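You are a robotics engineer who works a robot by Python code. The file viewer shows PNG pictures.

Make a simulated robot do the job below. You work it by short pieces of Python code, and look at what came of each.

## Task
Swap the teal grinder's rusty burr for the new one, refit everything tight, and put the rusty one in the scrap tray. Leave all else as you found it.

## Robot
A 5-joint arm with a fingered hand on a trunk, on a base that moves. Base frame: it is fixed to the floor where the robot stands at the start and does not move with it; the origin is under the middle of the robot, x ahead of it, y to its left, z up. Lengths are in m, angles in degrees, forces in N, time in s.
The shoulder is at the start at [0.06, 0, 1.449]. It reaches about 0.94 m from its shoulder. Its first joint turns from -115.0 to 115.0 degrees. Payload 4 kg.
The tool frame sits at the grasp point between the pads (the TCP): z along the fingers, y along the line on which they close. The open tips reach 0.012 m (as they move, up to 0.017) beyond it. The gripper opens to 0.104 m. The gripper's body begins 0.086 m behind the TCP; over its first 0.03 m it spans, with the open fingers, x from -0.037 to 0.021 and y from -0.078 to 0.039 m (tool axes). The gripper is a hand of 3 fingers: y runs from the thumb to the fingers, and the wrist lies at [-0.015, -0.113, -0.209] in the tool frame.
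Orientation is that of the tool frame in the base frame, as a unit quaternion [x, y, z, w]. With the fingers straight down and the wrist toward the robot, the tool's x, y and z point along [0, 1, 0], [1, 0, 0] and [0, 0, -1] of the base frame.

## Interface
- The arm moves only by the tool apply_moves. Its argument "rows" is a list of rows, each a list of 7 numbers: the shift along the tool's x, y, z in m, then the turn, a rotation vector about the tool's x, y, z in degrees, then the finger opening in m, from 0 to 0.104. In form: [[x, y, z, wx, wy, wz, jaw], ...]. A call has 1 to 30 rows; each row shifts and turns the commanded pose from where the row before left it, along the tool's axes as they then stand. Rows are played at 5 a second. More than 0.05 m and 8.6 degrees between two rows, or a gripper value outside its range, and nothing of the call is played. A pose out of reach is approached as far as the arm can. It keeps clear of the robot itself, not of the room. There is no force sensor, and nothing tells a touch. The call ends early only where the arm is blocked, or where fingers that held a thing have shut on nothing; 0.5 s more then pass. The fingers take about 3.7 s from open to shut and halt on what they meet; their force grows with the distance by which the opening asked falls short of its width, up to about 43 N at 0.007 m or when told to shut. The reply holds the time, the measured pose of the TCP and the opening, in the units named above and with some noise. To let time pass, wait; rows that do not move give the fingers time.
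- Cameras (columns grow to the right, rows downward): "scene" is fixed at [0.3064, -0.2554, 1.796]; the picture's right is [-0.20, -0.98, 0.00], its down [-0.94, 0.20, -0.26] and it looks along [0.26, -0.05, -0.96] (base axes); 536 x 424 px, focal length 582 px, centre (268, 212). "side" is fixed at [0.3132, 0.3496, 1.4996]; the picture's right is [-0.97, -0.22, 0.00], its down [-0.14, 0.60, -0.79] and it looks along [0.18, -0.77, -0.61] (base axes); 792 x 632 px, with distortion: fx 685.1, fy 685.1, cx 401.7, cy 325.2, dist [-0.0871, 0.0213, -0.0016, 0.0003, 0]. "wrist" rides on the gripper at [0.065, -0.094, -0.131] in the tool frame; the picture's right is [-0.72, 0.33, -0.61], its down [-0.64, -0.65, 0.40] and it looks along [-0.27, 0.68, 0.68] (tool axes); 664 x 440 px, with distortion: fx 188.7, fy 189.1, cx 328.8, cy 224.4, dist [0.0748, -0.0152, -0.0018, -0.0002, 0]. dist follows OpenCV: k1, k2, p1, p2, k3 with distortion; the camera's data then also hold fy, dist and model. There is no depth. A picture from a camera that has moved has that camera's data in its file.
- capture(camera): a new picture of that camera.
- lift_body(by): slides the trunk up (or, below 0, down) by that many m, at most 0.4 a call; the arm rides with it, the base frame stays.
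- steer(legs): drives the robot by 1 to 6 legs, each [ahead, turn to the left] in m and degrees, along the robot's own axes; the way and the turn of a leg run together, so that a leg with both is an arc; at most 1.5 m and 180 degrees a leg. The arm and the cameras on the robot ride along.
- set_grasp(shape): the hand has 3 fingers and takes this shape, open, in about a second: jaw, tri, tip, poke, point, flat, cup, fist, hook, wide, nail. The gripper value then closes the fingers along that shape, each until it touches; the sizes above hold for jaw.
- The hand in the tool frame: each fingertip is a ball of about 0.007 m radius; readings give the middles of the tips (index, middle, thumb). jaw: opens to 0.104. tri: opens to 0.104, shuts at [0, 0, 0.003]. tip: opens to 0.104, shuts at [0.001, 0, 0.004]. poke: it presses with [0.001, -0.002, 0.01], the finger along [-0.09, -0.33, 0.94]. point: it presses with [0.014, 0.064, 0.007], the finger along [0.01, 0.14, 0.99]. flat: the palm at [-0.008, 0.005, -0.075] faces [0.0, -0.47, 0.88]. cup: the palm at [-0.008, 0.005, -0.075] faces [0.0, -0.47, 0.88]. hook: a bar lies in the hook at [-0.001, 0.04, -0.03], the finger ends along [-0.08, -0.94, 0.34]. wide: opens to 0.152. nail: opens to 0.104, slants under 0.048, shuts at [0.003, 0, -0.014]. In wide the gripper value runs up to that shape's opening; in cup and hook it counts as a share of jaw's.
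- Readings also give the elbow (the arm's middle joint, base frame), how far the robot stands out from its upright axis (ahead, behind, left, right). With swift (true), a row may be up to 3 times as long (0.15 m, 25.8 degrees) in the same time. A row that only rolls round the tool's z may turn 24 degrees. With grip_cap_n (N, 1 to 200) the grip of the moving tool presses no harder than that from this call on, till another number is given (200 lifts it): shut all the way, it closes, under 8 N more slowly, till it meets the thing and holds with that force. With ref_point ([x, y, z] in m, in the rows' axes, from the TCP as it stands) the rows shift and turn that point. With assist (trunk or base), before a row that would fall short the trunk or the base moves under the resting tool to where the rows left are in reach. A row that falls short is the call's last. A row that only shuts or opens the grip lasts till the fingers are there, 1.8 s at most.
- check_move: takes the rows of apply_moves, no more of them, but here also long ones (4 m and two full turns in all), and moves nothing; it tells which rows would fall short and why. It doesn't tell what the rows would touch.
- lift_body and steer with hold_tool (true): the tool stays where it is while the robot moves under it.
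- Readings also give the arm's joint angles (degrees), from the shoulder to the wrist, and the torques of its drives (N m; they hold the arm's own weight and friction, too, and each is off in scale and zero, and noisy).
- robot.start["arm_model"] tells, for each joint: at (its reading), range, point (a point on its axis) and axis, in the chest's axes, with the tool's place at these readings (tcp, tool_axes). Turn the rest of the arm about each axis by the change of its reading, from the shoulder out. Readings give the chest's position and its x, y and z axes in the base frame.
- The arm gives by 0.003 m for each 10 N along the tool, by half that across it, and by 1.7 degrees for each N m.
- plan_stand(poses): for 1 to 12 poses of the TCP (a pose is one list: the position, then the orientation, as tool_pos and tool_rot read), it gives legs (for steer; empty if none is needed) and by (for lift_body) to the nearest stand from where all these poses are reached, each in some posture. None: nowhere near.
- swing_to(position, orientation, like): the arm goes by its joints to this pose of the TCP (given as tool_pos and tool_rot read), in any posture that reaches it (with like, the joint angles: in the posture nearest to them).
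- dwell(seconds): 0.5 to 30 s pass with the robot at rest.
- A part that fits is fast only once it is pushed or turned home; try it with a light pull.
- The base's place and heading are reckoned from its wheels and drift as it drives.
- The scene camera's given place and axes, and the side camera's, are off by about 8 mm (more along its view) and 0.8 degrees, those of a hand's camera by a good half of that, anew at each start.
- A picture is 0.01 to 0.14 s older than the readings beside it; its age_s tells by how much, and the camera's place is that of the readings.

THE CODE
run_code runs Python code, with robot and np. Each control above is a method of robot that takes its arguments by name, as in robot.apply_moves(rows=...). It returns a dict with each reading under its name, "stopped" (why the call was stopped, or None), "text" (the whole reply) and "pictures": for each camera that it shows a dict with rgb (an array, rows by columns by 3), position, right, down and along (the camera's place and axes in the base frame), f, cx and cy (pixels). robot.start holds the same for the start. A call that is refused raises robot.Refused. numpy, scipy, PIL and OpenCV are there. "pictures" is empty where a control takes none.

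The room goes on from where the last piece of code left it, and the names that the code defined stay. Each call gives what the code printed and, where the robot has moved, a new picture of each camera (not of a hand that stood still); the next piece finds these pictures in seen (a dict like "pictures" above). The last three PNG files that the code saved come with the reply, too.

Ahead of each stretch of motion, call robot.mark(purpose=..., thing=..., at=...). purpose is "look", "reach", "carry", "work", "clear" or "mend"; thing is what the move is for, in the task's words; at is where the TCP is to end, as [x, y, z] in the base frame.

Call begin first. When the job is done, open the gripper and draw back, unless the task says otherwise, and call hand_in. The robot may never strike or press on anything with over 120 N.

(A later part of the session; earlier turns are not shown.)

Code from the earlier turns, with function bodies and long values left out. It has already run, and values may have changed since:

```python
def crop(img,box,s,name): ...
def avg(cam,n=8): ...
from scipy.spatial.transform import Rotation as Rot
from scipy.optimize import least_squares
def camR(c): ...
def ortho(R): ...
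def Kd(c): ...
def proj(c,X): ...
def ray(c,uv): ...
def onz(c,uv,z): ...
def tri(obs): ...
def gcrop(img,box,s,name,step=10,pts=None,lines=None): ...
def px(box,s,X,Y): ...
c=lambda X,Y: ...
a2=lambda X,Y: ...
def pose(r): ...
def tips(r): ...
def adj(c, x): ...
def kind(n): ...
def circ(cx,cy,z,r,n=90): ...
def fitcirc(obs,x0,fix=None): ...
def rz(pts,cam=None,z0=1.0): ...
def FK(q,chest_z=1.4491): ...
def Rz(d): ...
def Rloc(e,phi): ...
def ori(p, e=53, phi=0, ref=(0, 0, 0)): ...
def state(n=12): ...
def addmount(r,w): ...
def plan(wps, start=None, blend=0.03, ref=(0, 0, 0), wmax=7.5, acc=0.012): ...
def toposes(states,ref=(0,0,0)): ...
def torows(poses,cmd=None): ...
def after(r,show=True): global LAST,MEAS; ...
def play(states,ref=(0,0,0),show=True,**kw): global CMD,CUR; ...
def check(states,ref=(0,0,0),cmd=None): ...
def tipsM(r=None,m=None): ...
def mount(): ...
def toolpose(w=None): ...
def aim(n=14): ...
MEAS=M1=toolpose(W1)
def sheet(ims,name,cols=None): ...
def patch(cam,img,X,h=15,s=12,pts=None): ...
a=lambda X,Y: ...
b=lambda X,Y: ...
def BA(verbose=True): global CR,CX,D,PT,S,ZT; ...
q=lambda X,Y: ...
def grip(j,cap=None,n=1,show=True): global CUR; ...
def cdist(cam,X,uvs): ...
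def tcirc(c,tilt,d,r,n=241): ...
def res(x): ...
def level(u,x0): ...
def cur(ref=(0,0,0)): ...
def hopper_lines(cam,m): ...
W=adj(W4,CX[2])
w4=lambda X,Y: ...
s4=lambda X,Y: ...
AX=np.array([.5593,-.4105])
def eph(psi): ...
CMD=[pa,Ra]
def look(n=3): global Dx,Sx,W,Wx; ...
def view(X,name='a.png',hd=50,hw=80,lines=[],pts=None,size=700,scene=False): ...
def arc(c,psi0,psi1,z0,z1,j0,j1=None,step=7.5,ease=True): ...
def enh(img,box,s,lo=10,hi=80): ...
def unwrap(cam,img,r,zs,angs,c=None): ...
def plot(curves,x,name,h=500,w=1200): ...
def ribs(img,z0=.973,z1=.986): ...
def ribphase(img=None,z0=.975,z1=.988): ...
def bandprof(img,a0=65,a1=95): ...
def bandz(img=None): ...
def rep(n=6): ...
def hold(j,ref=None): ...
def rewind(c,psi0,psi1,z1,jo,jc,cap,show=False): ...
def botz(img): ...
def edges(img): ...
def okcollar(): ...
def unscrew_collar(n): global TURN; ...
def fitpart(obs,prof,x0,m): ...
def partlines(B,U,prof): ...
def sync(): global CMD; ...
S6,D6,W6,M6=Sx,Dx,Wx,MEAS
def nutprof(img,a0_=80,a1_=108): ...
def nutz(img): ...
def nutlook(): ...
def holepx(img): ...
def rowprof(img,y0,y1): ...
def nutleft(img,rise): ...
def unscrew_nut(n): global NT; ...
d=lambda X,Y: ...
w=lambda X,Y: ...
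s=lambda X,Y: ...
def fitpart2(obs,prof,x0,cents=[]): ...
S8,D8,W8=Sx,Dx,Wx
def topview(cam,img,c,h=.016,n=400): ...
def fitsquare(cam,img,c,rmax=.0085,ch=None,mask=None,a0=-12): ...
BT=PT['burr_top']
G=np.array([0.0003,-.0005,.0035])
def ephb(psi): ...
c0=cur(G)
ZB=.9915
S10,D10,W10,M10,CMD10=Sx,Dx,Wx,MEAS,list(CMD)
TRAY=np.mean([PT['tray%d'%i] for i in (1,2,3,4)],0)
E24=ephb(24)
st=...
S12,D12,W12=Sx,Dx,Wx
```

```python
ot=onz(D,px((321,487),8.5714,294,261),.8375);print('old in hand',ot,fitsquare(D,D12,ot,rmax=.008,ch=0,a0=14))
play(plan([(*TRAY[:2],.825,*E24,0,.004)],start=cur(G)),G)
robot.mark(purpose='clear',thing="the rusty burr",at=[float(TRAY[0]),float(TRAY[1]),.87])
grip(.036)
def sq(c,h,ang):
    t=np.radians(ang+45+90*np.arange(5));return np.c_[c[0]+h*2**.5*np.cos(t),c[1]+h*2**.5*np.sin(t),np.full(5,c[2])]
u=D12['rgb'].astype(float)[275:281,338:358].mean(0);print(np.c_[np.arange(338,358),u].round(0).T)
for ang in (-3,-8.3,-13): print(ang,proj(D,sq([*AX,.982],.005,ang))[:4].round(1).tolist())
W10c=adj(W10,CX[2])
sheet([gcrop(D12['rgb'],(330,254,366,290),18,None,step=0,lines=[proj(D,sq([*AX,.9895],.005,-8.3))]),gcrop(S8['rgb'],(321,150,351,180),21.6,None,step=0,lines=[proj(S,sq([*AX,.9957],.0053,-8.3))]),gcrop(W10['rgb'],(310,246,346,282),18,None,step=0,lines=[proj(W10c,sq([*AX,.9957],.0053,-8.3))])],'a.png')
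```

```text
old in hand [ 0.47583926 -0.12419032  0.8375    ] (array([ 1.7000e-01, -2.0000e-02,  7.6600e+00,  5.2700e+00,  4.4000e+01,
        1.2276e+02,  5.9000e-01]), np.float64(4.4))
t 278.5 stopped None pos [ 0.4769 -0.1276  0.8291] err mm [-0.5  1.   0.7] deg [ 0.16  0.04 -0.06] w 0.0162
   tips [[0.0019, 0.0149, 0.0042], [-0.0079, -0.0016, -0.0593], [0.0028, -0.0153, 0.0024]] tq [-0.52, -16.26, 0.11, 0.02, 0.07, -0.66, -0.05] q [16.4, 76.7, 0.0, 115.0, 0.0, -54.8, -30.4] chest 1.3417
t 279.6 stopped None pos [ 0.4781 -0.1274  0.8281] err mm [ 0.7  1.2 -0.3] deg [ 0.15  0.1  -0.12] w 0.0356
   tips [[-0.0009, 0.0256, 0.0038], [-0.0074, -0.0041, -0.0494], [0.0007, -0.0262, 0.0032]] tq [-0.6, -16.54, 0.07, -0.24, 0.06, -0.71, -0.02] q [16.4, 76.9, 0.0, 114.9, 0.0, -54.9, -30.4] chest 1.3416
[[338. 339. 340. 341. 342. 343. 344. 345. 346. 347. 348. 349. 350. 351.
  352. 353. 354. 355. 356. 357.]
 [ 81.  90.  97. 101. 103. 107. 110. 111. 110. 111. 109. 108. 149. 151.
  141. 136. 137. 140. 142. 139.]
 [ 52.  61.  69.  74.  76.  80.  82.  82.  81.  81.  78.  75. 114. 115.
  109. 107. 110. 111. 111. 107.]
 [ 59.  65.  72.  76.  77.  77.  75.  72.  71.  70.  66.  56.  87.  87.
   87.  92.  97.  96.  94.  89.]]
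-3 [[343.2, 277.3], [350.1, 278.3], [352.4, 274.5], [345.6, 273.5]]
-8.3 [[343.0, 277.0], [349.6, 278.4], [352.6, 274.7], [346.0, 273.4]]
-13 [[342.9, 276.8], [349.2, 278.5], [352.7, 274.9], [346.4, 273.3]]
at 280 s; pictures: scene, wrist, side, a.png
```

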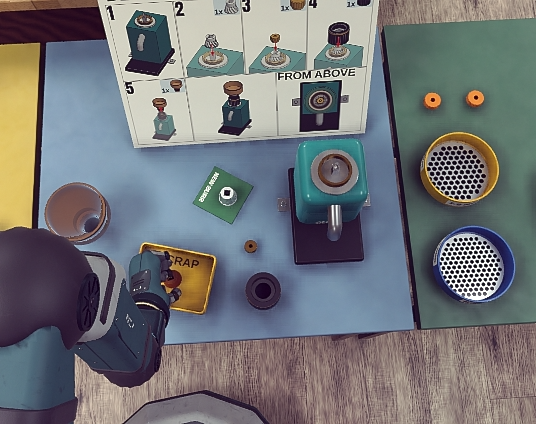

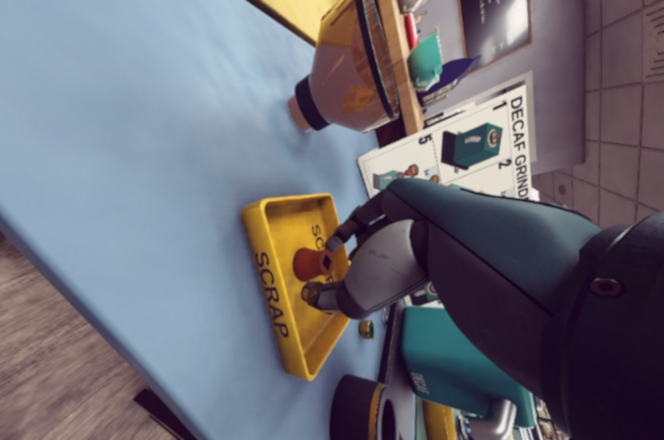

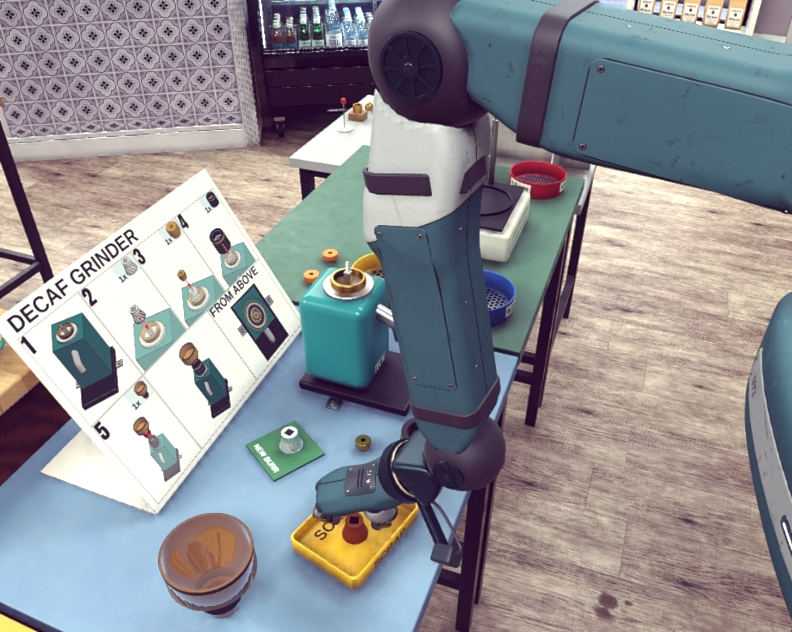

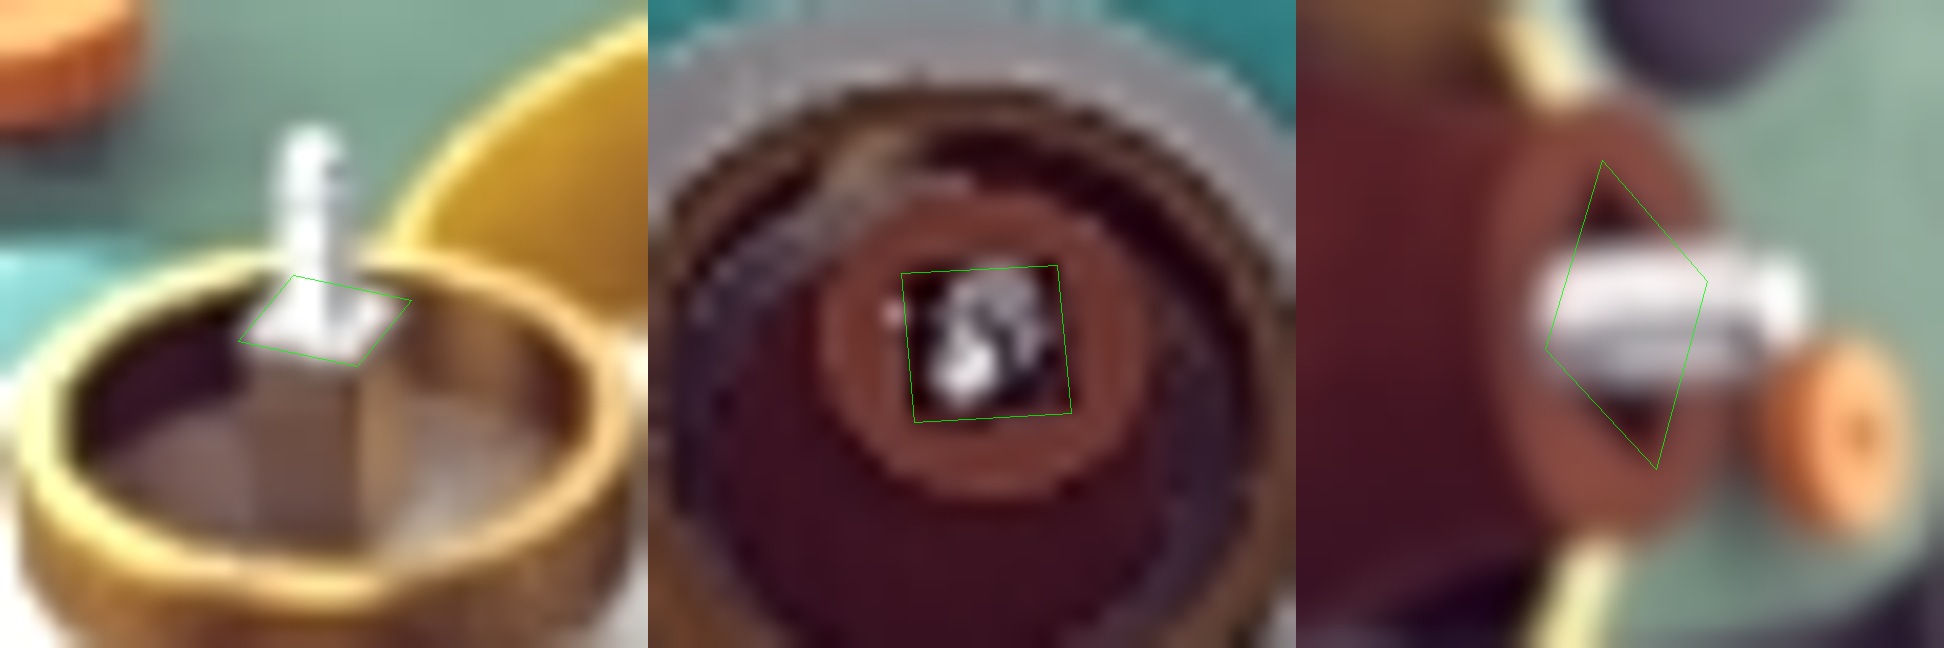

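```python
sync()
c0=cur(G);NBP=BT[:2]+[.0001,.0001];ZNB=.8238
robot.mark(purpose='reach',thing="the new burr",at=[*map(float,NBP),ZNB+.003])
st=plan([(c0[0],c0[1],.875,c0[3],c0[4],.036,.025),(*NBP,.875,*ephb(-3),.036,.035),(*NBP,ZNB,*ephb(-3),.034,.015)],start=c0,blend=.025)
check(st,G);play(st,G)
look(6);view(BT-[0,0,.008],hd=25,hw=35,size=600,pts=tipsM(),lines=[circ(*BT,.011)],scene=True)
print(fitsquare(W,Wx,BT,a0=-19))
```

```text
aim drift mm [-0.   0.4 -0.2] [-0.03  0.01  0.  ]
11 rows; every row is in reach
fingertips at the last pose, as now bent (base frame): [[0.625, -0.259, 0.825], [0.593, -0.253, 0.876], [0.581, -0.233, 0.824]]
t 282.3 stopped None pos [ 0.6027 -0.2463  0.8268] err mm [-0.1  0.2 -0.5] deg [ 0.   -0.11 -0.08] w 0.0345
   tips [[0.0001, 0.0238, 0.0035], [-0.008, -0.0039, -0.0466], [0.0004, -0.0257, 0.003]] tq [-0.37, -19.88, 0.19, -3.43, 0.05, -0.76, -0.08] q [26.1, 80.2, 0.0, 84.0, 0.0, -23.3, 3.9] chest 1.3416
box (265, 411) scale 12.0
box (286, 231) scale 8.571428571428571
box (202, 169) scale 12.0
(array([  0.9 ,  -0.24, -19.94,   5.24,  48.79, 199.42,   0.96]), np.float64(19.5))
at 282 s; pictures: scene, wrist, side, a.png
```

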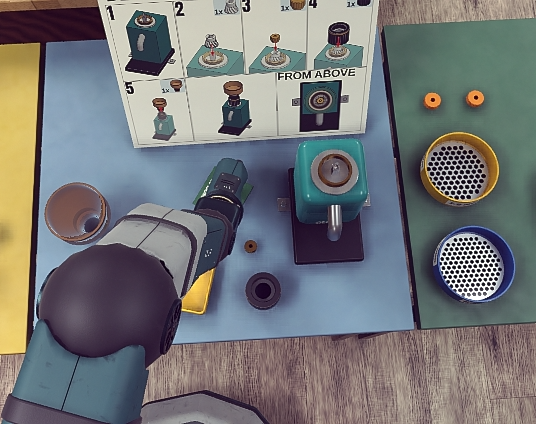

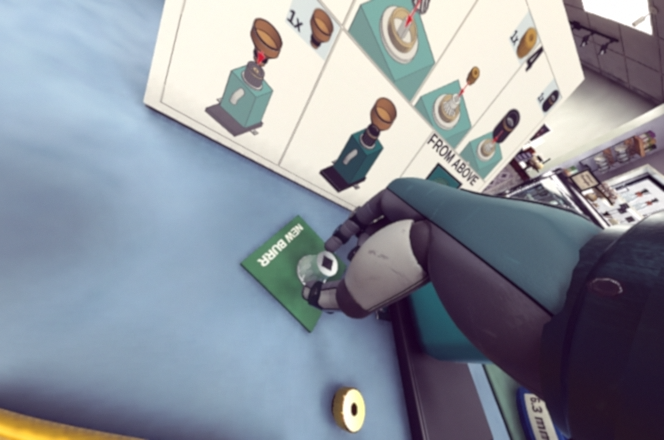

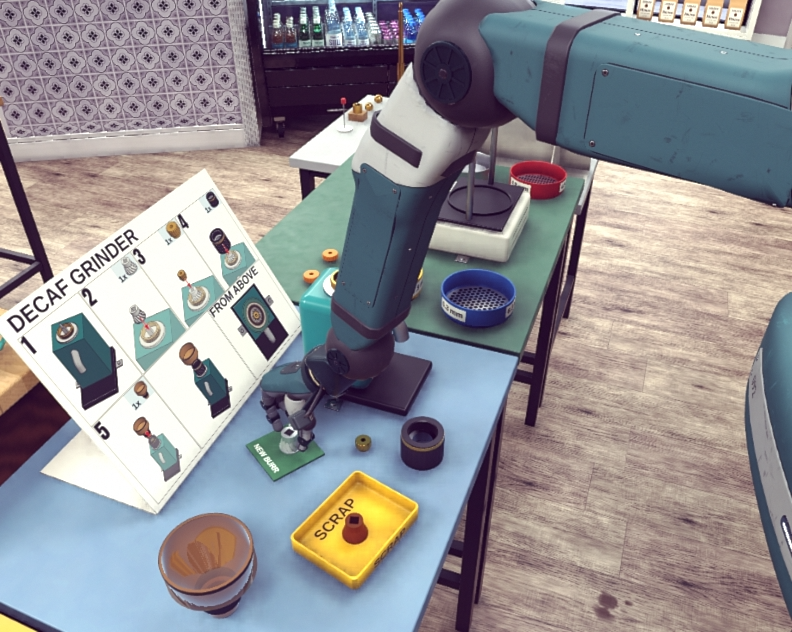

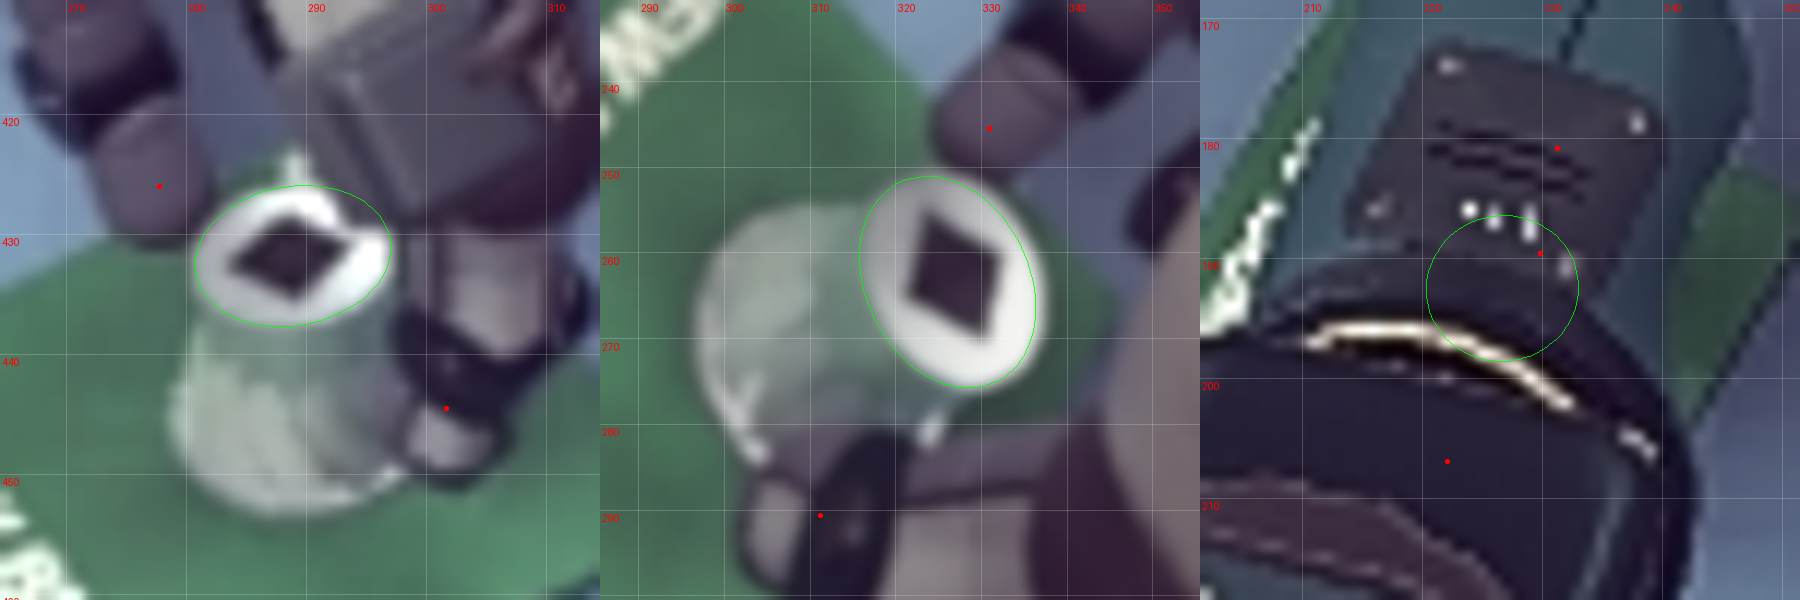

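```python
grip(0,8)
robot.mark(purpose='work',thing="the new burr",at=[*map(float,NBP),ZNB+.002])
def arcb(*a,**k):
    A=arc(*a,**k);A[:,3]-=2;return A
A=arcb(NBP,-3,20,ZNB-.001,ZNB-.0012,0,step=5)
play(A,G)
look(6);view(BT-[0,0,.008],hd=25,hw=35,size=750,pts=tipsM(),lines=[circ(*BT,.011),circ(*BT[:2],.8025,.016)])
print(fitsquare(D,Dx,BT,a0=5,rmax=.0075),fitsquare(W,Wx,BT,a0=5,rmax=.0075))
```

```text
t 283.8 stopped None pos [ 0.6028 -0.2466  0.8267] err mm [-0.  -0.  -0.6] deg [-0.01 -0.11 -0.07] w 0.0167
   tips [[0.0008, 0.0129, 0.0044], [-0.0081, -0.0035, -0.0535], [-0.0005, -0.0189, 0.0033]] tq [-0.62, -20.15, 0.15, -3.78, 0.07, -0.76, -0.02] q [26.1, 80.2, 0.0, 84.0, 0.0, -23.3, 3.9] chest 1.3416
t 285.7 stopped None pos [ 0.6036 -0.2466  0.8264] err mm [ 0.4 -1.4  0.3] deg [-0.02  0.03 -0.06] w 0.0166
   tips [[0.0008, 0.0129, 0.0044], [-0.0076, -0.0029, -0.0592], [-0.0005, -0.0189, 0.0033]] tq [-0.83, -19.48, 0.11, -3.6, 0.03, -0.6, -0.01] q [24.2, 80.3, 0.0, 84.8, 0.0, -27.0, -25.3] chest 1.3416
box (265, 411) scale 15.0
box (285, 230) scale 10.714285714285714
(array([-9.9000e-01, -1.6000e-01,  2.2300e+00,  5.0800e+00,  3.8720e+01,
        2.6628e+02,  6.2000e-01]), np.float64(8.9)) (array([ -0.35,  -1.53,   2.04,   5.05,  46.6 , 219.59,   0.8 ]), np.float64(6.1))
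at 286 s; pictures: scene, wrist, side, a.png
```

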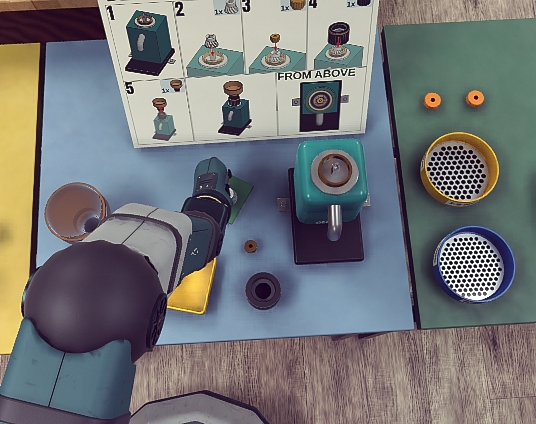

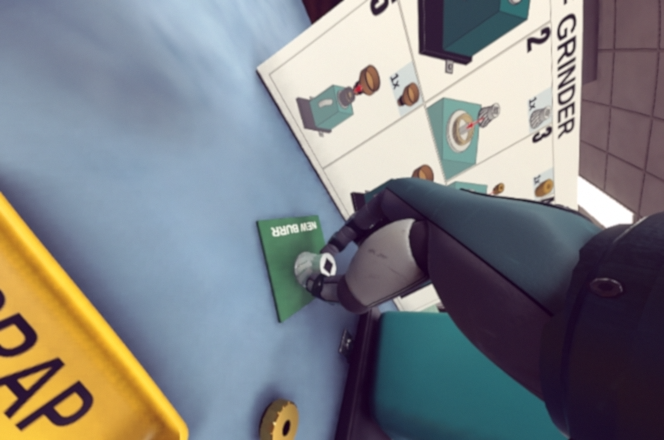

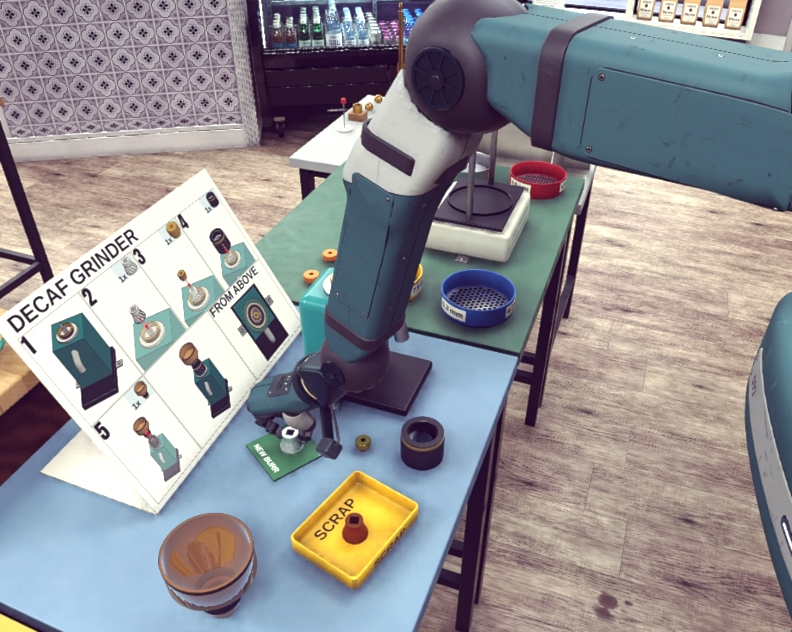

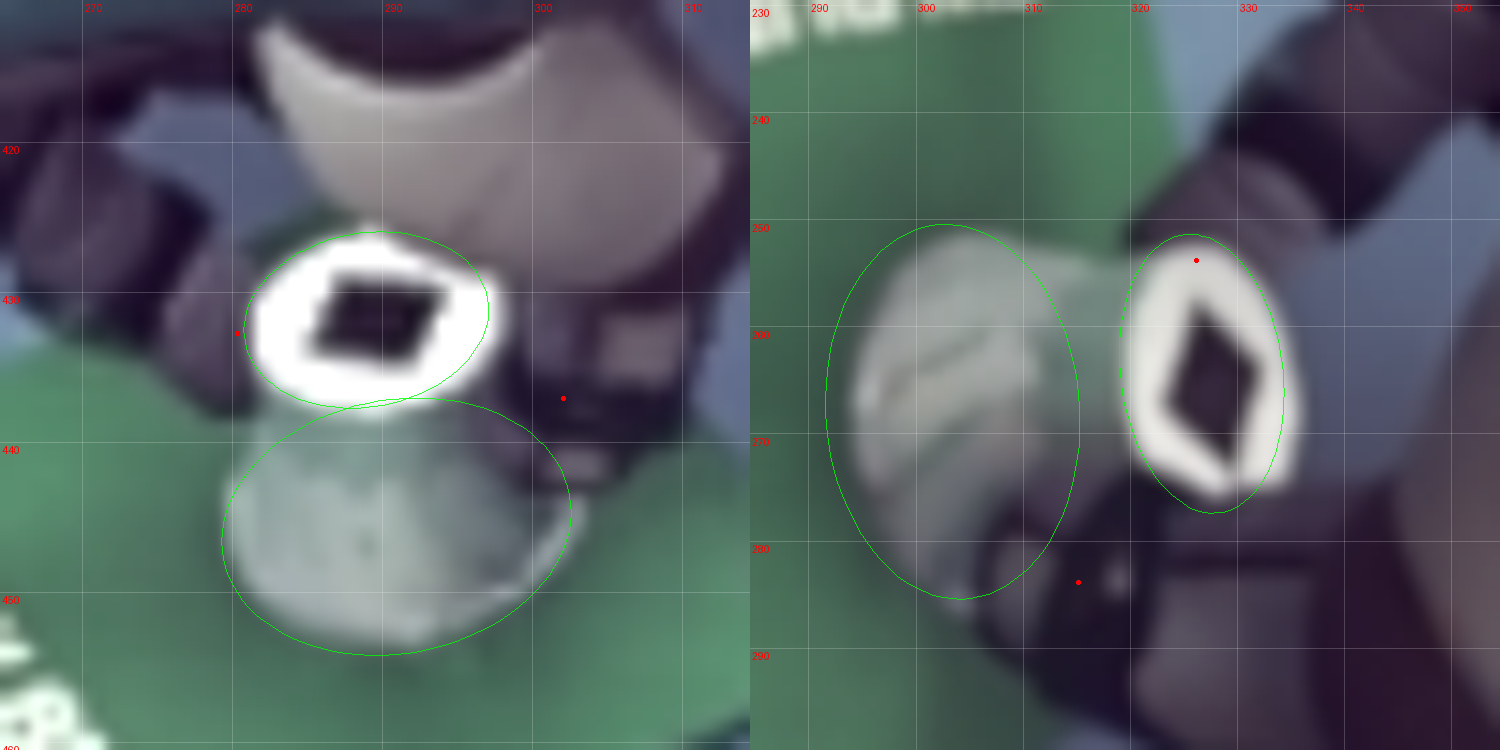

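```python
play(arcb(NBP,20,24.7,ZNB-.0012,ZNB-.001,0,step=4),G,grip_cap_n=9)
look(5);print(fitsquare(D,Dx,BT,a0=5,rmax=.0075),fitsquare(W,Wx,BT,a0=5,rmax=.0075))
S13,D13,W13,CMD13=Sx,Dx,Wx,list(CMD)
f=fitsquare(D,Dx,BT,a0=5,rmax=.0075)[0]
top13=BT+[f[0]/1000,f[1]/1000,0]; BTOP=CMD[1].T@(top13-CMD[0]); BUP=CMD[1].T@[0,0,1.]; BB=BTOP-BUP*.0272;print(BTOP,BB)
EB=ephb(24.7)
robot.mark(purpose='carry',thing="the new burr",at=[*map(float,AX),.994])
c0=cur(BB)
st=plan([(c0[0],c0[1],.83,*EB,0,.012,.01),(c0[0]-.005,c0[1]-.02,1.025,*EB,0,.035),(*AX,1.045,*EB,0,.03,.025),(*AX,1.012,*EB,0,.012)],start=c0,blend=.06,acc=.008)
check(st,BB);play(st,BB)
look(8);S14,D14,W14=Sx,Dx,Wx
def burrlines(dz=0): 
    p,R=CMD;t=p+R@BTOP;b=p+R@BB
    return [circ(*t,.011),circ(*(b+[0,0,.001]),.0155),sq(t,.005,-8.3)]
view([*AX,1.02],hd=28,hw=40,size=800,lines=burrlines())
t=CMD[0]+CMD[1]@BTOP
print(fitsquare(D,Dx,t,a0=-8,rmax=.0075),fitsquare(W,Wx,t,a0=-8,rmax=.0075))
```

```text
t 286.5 stopped None pos [ 0.6037 -0.244   0.8263] err mm [0.7 1.  0.1] deg [0.09 0.07 0.03] w 0.0175
   tips [[-0.0006, 0.0127, 0.0038], [-0.0076, -0.0029, -0.0592], [0.0008, -0.0175, 0.0026]] tq [-0.14, -18.58, 0.06, -3.03, 0.02, -0.63, -0.06] q [23.7, 80.5, 0.0, 85.5, 0.0, -29.3, -31.4] chest 1.3416
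(array([ -0.73,  -0.36,   1.95,   4.99,  35.85, 191.99,   0.64]), np.float64(34.4)) (array([7.0000e-02, 6.4000e-01, 4.3500e+00, 5.1100e+00, 4.6520e+01,
       2.1739e+02, 7.7000e-01]), np.float64(10.1))
[-0.00252804 -0.00112566 -0.00258536] [ 0.00726571 -0.00198808  0.02277561]
17 rows; every row is in reach
fingertips at the last pose, as now bent (base frame): [[0.573, -0.414, 1.033], [0.56, -0.395, 1.094], [0.544, -0.405, 1.033]]
t 290.2 stopped None pos [ 0.5625 -0.4097  1.0361] err mm [ 1.6 -0.3  0.2] deg [ 0.19  0.08 -0.04] w 0.0138
   tips [[0.0012, 0.0127, 0.0051], [-0.0076, -0.0029, -0.0592], [-0.0018, -0.0186, 0.003]] tq [-0.36, -19.96, 0.05, -5.95, 0.05, -0.86, -0.07] q [38.7, 53.2, 0.0, 94.7, 0.0, -11.2, -31.4] chest 1.3416
box (319, 224) scale 14.285714285714286
box (270, 229) scale 10.0
(array([  0.72,   1.86,  -1.38,   4.99,  37.  , 230.32,   0.55]), np.float64(28.6)) (array([  2.22,   0.78,  -2.16,   5.11,  56.55, 208.76,   0.89]), np.float64(25.8))
at 290 s; pictures: scene, wrist, side, a.png
```

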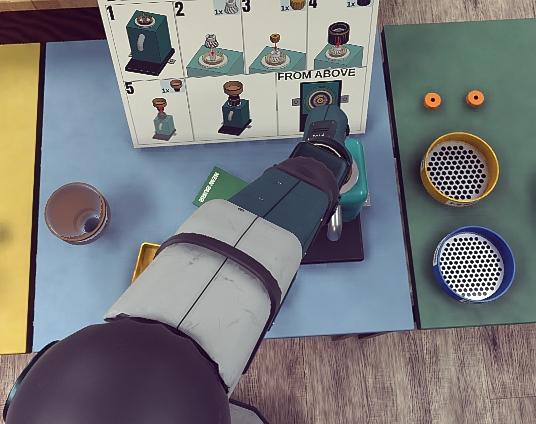

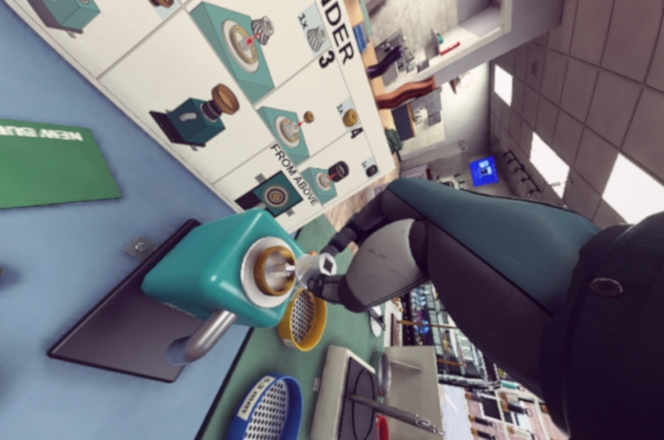

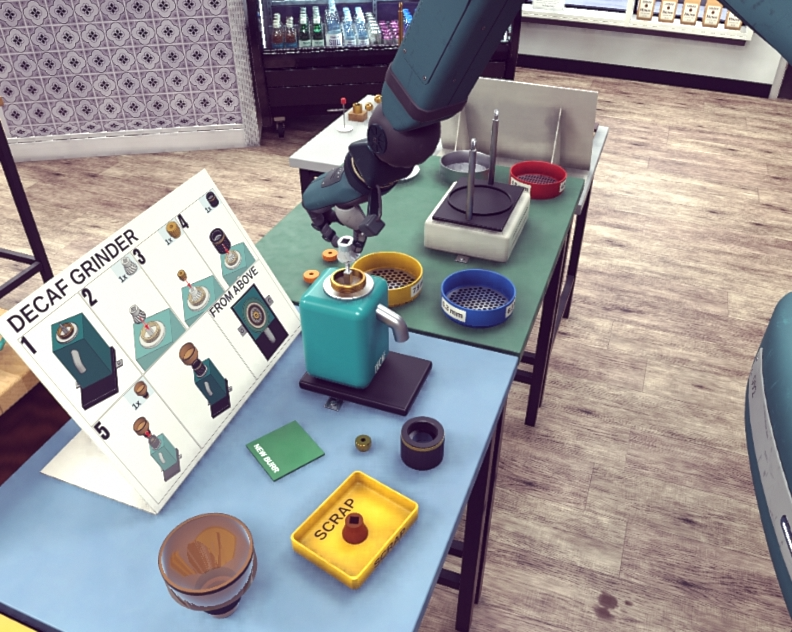

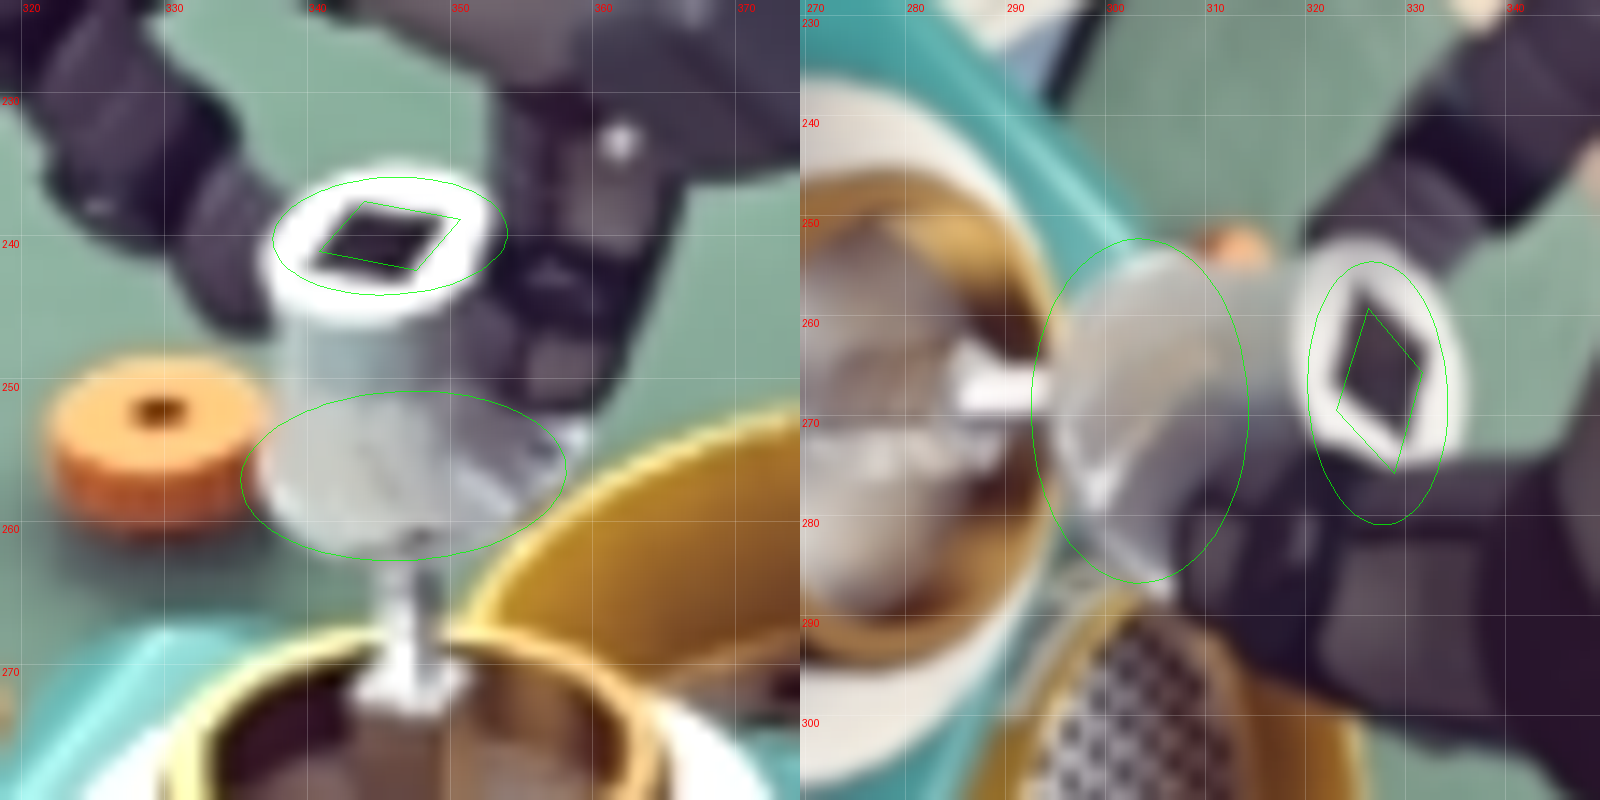

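```python
look(16);S14,D14,W14=Sx,Dx,Wx
sheet([gcrop(D14['rgb'],(330,230,364,268),24,None,step=0),gcrop(W14['rgb'],(290,246,340,294),19,None,step=0)],'a.png')
# the same outline when it stood on the card, for its true sizes
d=lambda X,Y:px((270,417),15,X,Y); w=lambda X,Y:px((183,114),10,X-600,Y); s=lambda X,Y:px((207,174),15,X-1200,Y)
print(fitcirc([(D,[d(135,430),d(165,505),d(280,555),d(400,530),d(470,465),d(497,395)]),(adj(W6,CX[2]),[w(722,385),w(790,470),w(950,517),w(1040,490),w(1075,435)]),(S,[s(1378,340),s(1420,440),s(1510,482),s(1610,440),s(1652,330)])],[*BT[:2],.803,.016]))
print(fitcirc([(D,[d(163,235),d(300,133),d(420,215),d(275,325)]),(adj(W6,CX[2]),[w(768,185),w(850,142),w(1028,245),w(940,296)]),(S,[s(1408,285),s(1500,192),s(1594,285),s(1500,378)])],[*BT,.011]))
```

```text
(array([ 0.60294357, -0.24600813,  0.80480276,  0.01646256]), np.float64(0.0006129034101848806))
(array([ 0.60254618, -0.24600183,  0.82974615,  0.01140576]), np.float64(0.0008364868807249886))
at 290 s; pictures: a.png
```

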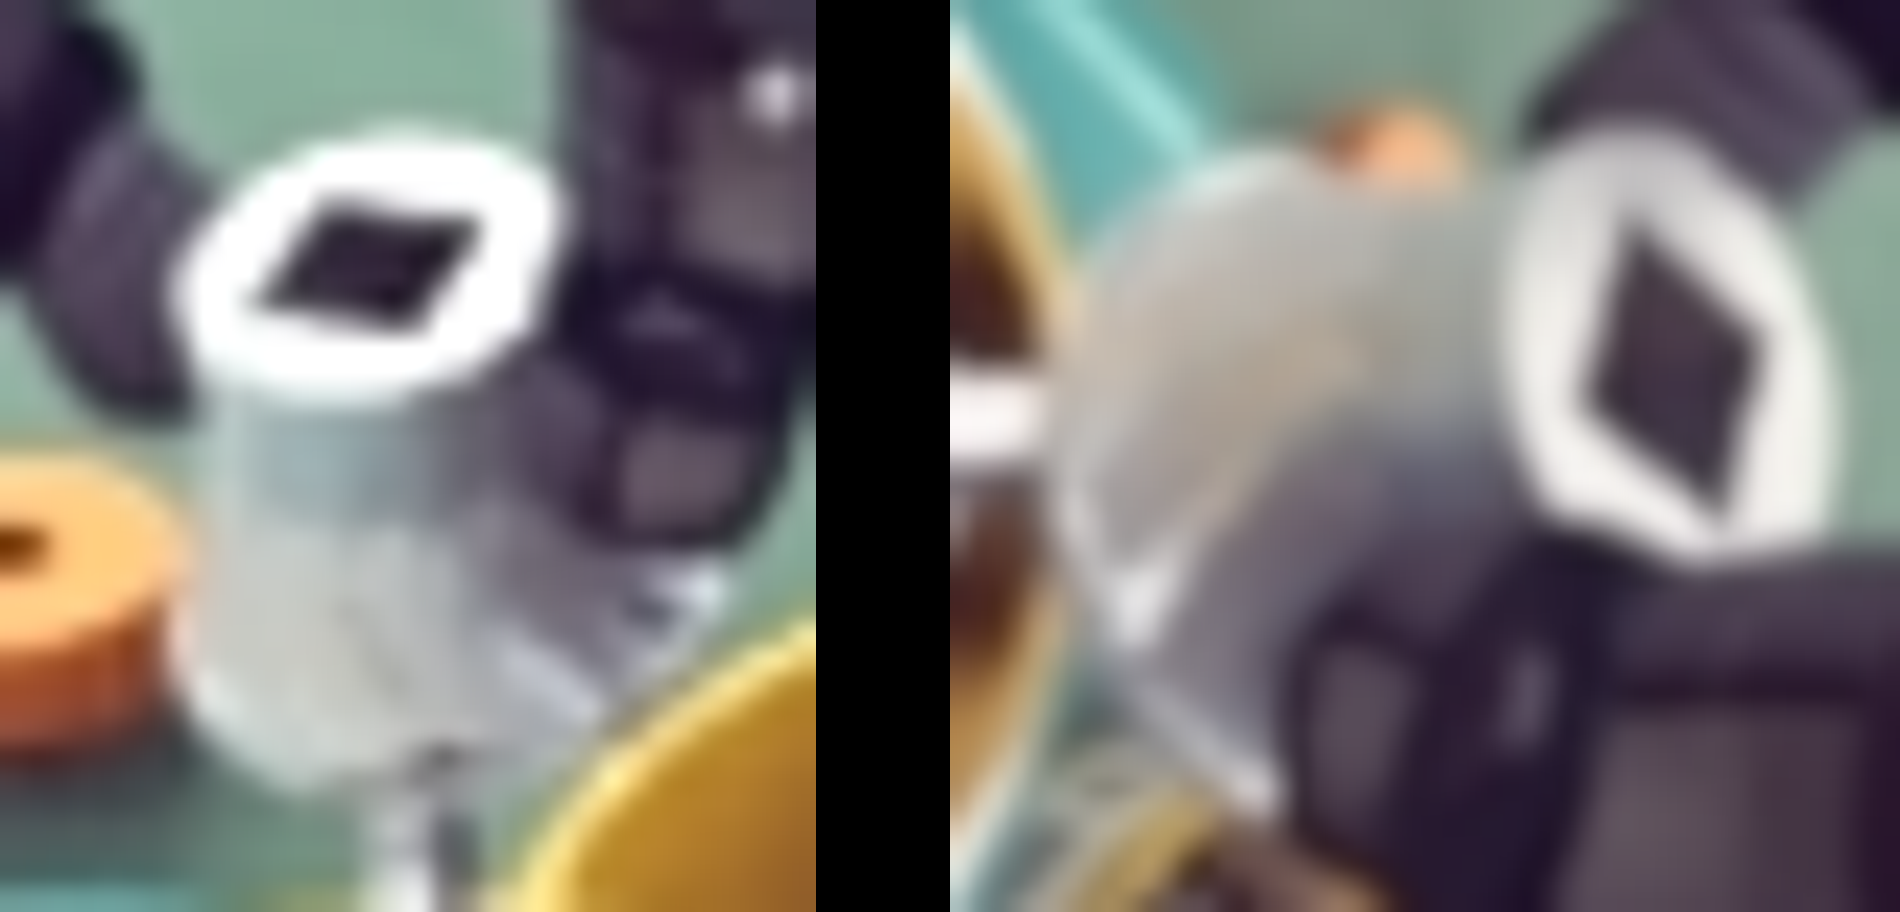

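```python
d=lambda X,Y:px((330,230),24,X,Y); w=lambda X,Y:px((290,246),19,X-950,Y)
BPROF=[(0,.0114),(.025,.0165)]
def quadfit(img,c0,rad,excl=None):
    from scipy.special import ndtr
    c0=np.array(c0);I=img['rgb'].astype(float).mean(2);cen=c0.mean(0);u=cen.round().astype(int)
    uv=np.array([(x,y) for x in range(u[0]-14,u[0]+15) for y in range(u[1]-14,u[1]+15)],float)
    def dist(cn,uv):
        o=[]
        for k in range(4):
            e=cn[(k+1)%4]-cn[k];n_=np.array([-e[1],e[0]])/np.linalg.norm(e);n_*=np.sign(n_@(cn.mean(0)-cn[k]));o.append((uv-cn[k])@n_)
        return np.array(o)
    m=np.linalg.norm(np.clip(dist(c0,uv),None,0),axis=0)<rad
    if excl: m&=~excl(uv)
    uv=uv[m];v=I[uv[:,1].astype(int),uv[:,0].astype(int)]
    mk=lambda x:np.array([x[:2]+x[2:4],x[:2]+x[4:6],x[:2]-x[2:4],x[:2]-x[4:6]])
    o=least_squares(lambda x:x[7]+(x[6]-x[7])*ndtr(dist(mk(x),uv)/x[8]).prod(0)-v,np.r_[cen,c0[0]-cen,c0[1]-cen,45,240,.7],loss='cauchy',f_scale=10)
    return mk(o.x),np.median(np.abs(o.fun))
qd,e1=quadfit(D14,[d(328,195),d(492,212),d(420,340),d(240,315)],1.3,lambda uv:uv[:,0]>351)
qw,e2=quadfit(W14,[w(1632,205),w(1776,338),w(1728,535),w(1575,405)],1.6,lambda uv:uv[:,1]>272.5)
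print(qd.round(2),e1,qw.round(2),e2)
obs=[(0,D,[d(168,295),d(230,185),d(410,125),d(540,170),d(340,408),d(215,372),d(460,380)]),(1,D,[d(170,640),d(215,740),d(310,797),d(480,785),d(680,665),d(727,590)]),
(0,W,[w(1625,128),w(1535,190),w(1503,320),w(1530,480),w(1720,170),w(1800,280),w(1842,450)]),(1,W,[w(1048,440),w(1085,280),w(1180,180),w(1280,145),w(1085,610),w(1170,745),w(1265,822)])]
def burrfit(obs,quads,zprior,szp=.0006):
    def model(x):
        Q=Rot.from_rotvec([-x[4],x[3],0]).as_matrix();return x[:3]+sq([0,0,0],.00505,np.degrees(x[5]))[:4]@Q.T
    def res(x):
        Wc=dict(W);Wc['position']=W['position']+x[6:9];g=lambda c:Wc if c is W else c
        r=[np.array(cdist(g(c),tcirc(x[:3],x[3:5],*BPROF[k]),u))/.4 for k,c,u in obs]
        for c,q_ in quads:
            U=proj(g(c),model(x));r.append(np.concatenate([(U[np.argmin(np.linalg.norm(U-U.mean(0)-(p_-q_.mean(0)),axis=1))]-p_)/.15 for p_ in q_]))
        return np.concatenate(r+[x[6:9]/.0012,[(x[2]-zprior)/szp]])
    o=least_squares(res,np.r_[CMD[0]+CMD[1]@BTOP,.05,0,-.1,0,0,0],x_scale=[.001]*3+[.02]*3+[.001]*3,loss='soft_l1');x=o.x
    Q=Rot.from_rotvec([-x[4],x[3],0]).as_matrix()@Rz(np.degrees(x[5]))
    print('top',x[:3].round(4),'tilt,yaw',np.degrees(x[3:6]).round(1),'off',(x[6:]*1000).round(1),'bottom',(x[:3]-Q[:,2]*.0272).round(4),o.fun.round(1))
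    return x[:3],Q
tp,Qb=burrfit(obs,[(D,qd),(W,qw)],1.0392-.0003)
BTOP=CMD[1].T@(tp-CMD[0]);QB=CMD[1].T@Qb;BB=BTOP-QB[:,2]*.0272
def burrang(e,ph):
    Q=ori([*AX,1],e,ph,BB)@QB;rv=Rot.from_matrix(Q@Rz(8.3)).as_rotvec(degrees=True);return rv
o=least_squares(lambda x:burrang(*x),EB);print(EB,o.x,o.fun); l=level(QB[:,2],EB);print(l,burrang(*l))
```

```text
[[343.02 237.83]
 [349.67 238.97]
 [346.77 243.43]
 [340.11 242.29]] 2.8033657740641864 [[325.06 256.78]
 [332.51 263.2 ]
 [330.08 273.21]
 [322.64 266.79]] 4.424960333035543
top [ 0.5606 -0.4102  1.0383] tilt,yaw [ 4.4 11.2 -8.8] off [-1.4  0.6 -0.1] bottom [ 0.5585 -0.4154  1.0117] [ 0.   0.5  0.9  0.4  0.8  0.1  0.8 -0.9 -0.3  0.9 -0.3 -1.3 -0.4 -0.2
 -0.6 -0.6  0.5 -0.8 -0.7  0.7 -0.1 -0.2 -0.7  1.1 -0.9 -1.   0.8 -0.
 -1.2  0.7 -1.7 -0.   0.6 -1.   1.   1.5  1.6  0.2  0.   0.3 -1.1 -1.
  0.3 -1.1  0.5 -0.1 -0.9]
(46.51521482680126, -31.548912757450815) [ 49.63627373 -24.84722649] [-5.57869727  4.50875139 -5.4915704 ]
[ 48.77368705 -13.94258571] [-2.01850676e-12 -2.97158024e-12 -1.46838589e+01]
at 290 s; pictures: none, as the robot has not moved
```

```python
o=least_squares(lambda x:burrang(*x)*[1,1,1.6],EB);EB2=o.x;print(EB2,burrang(*EB2))
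c0=cur(BB);print(c0)
st=plan([(*AX,1.009,*EB2,0,.004,.003),(*AX,.992,*EB2,0,.005)],start=c0)
play(st,BB)
def burrlines():
    p,R=CMD;t=p+R@BTOP;Q=R@QB
    return [t+circ(0,0,0,.0114)@Q.T,t+circ(0,0,-.025,.0165)@Q.T,t+sq([0,0,0],.005,0)@Q.T]
look(8);view([*AX,1.0],hd=26,hw=36,size=780,lines=burrlines())
```

```text
[ 50.21323952 -28.0659773 ] [-7.01887381  6.05890062 -2.727366  ]
[  0.55846994  -0.41543215   1.0117489   46.51521483 -31.54891276
   0.        ]
t 291.5 stopped None pos [ 0.5619 -0.4076  1.0158] err mm [-0.6 -1.3 -0.6] deg [-0.02  0.09 -0.01] w 0.0143
   tips [[0.0012, 0.0127, 0.0051], [-0.0076, -0.0029, -0.0592], [0.0006, -0.0182, 0.0031]] tq [-1.14, -20.21, 0.15, -5.81, 0.03, -0.74, -0.02] q [38.6, 55.9, 0.0, 91.3, 0.0, -6.8, -28.0] chest 1.3416
box (321, 239) scale 15.0
box (277, 233) scale 10.833333333333334
at 292 s; pictures: scene, wrist, side, a.png
```

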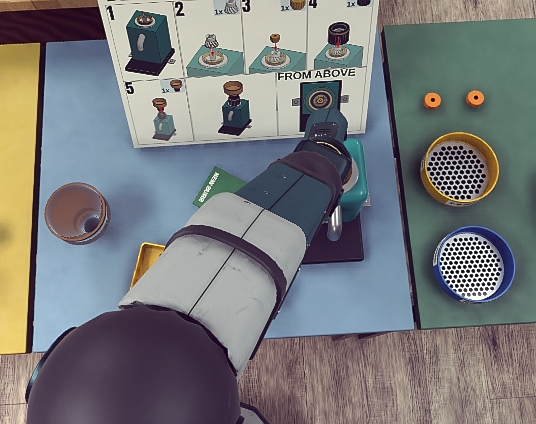

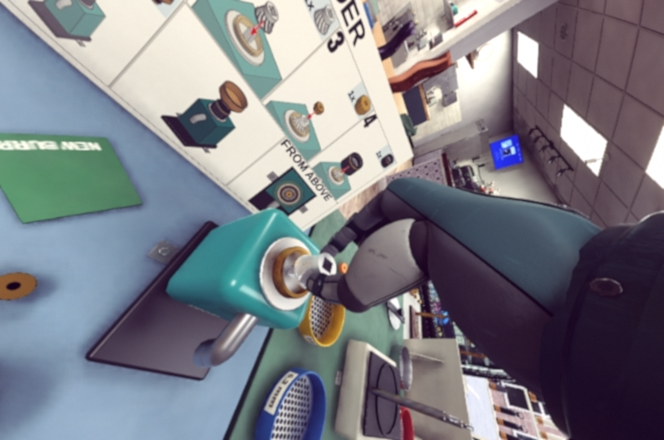

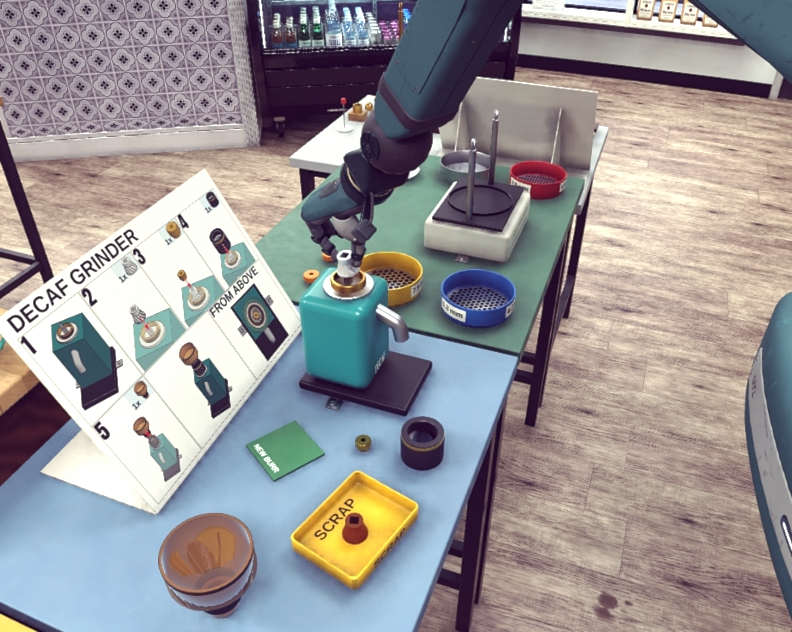

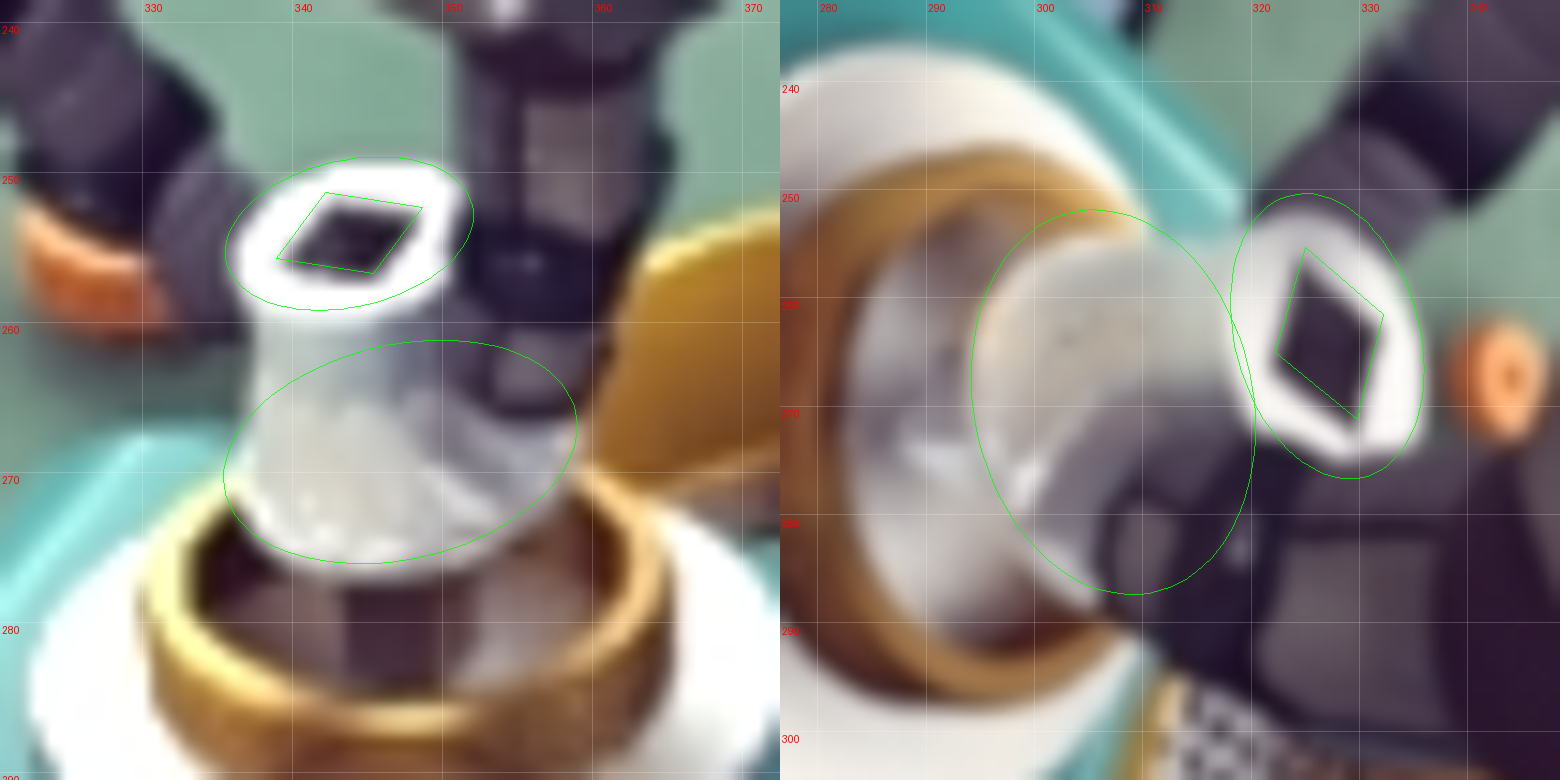

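```python
c0=cur(BB);lean=(CMD[1]@QB[:,2])[:2];print(lean)
st=plan([(*(AX-lean*.004),.985,EB2[0]-2,EB2[1],0,.0025)],start=c0)
play(st,BB)
look(8);view([*AX,1.0],hd=26,hw=36,size=780,lines=burrlines())
```

```text
[0.10815571 0.11941139]
t 292.6 stopped None pos [ 0.5618 -0.4061  1.0107] err mm [0.4 0.2 1.3] deg [-0.04 -0.24 -0.07] w 0.0144
   tips [[0.0012, 0.0127, 0.0051], [-0.0076, -0.0029, -0.0592], [0.0006, -0.0182, 0.0031]] tq [-1.31, -18.26, 0.12, -3.66, 0.05, -0.07, 0.01] q [38.7, 56.5, 0.0, 92.7, 0.0, -11.2, -27.9] chest 1.3417
box (321, 239) scale 15.0
box (282, 233) scale 10.833333333333334
at 293 s; pictures: scene, wrist, side, a.png
```

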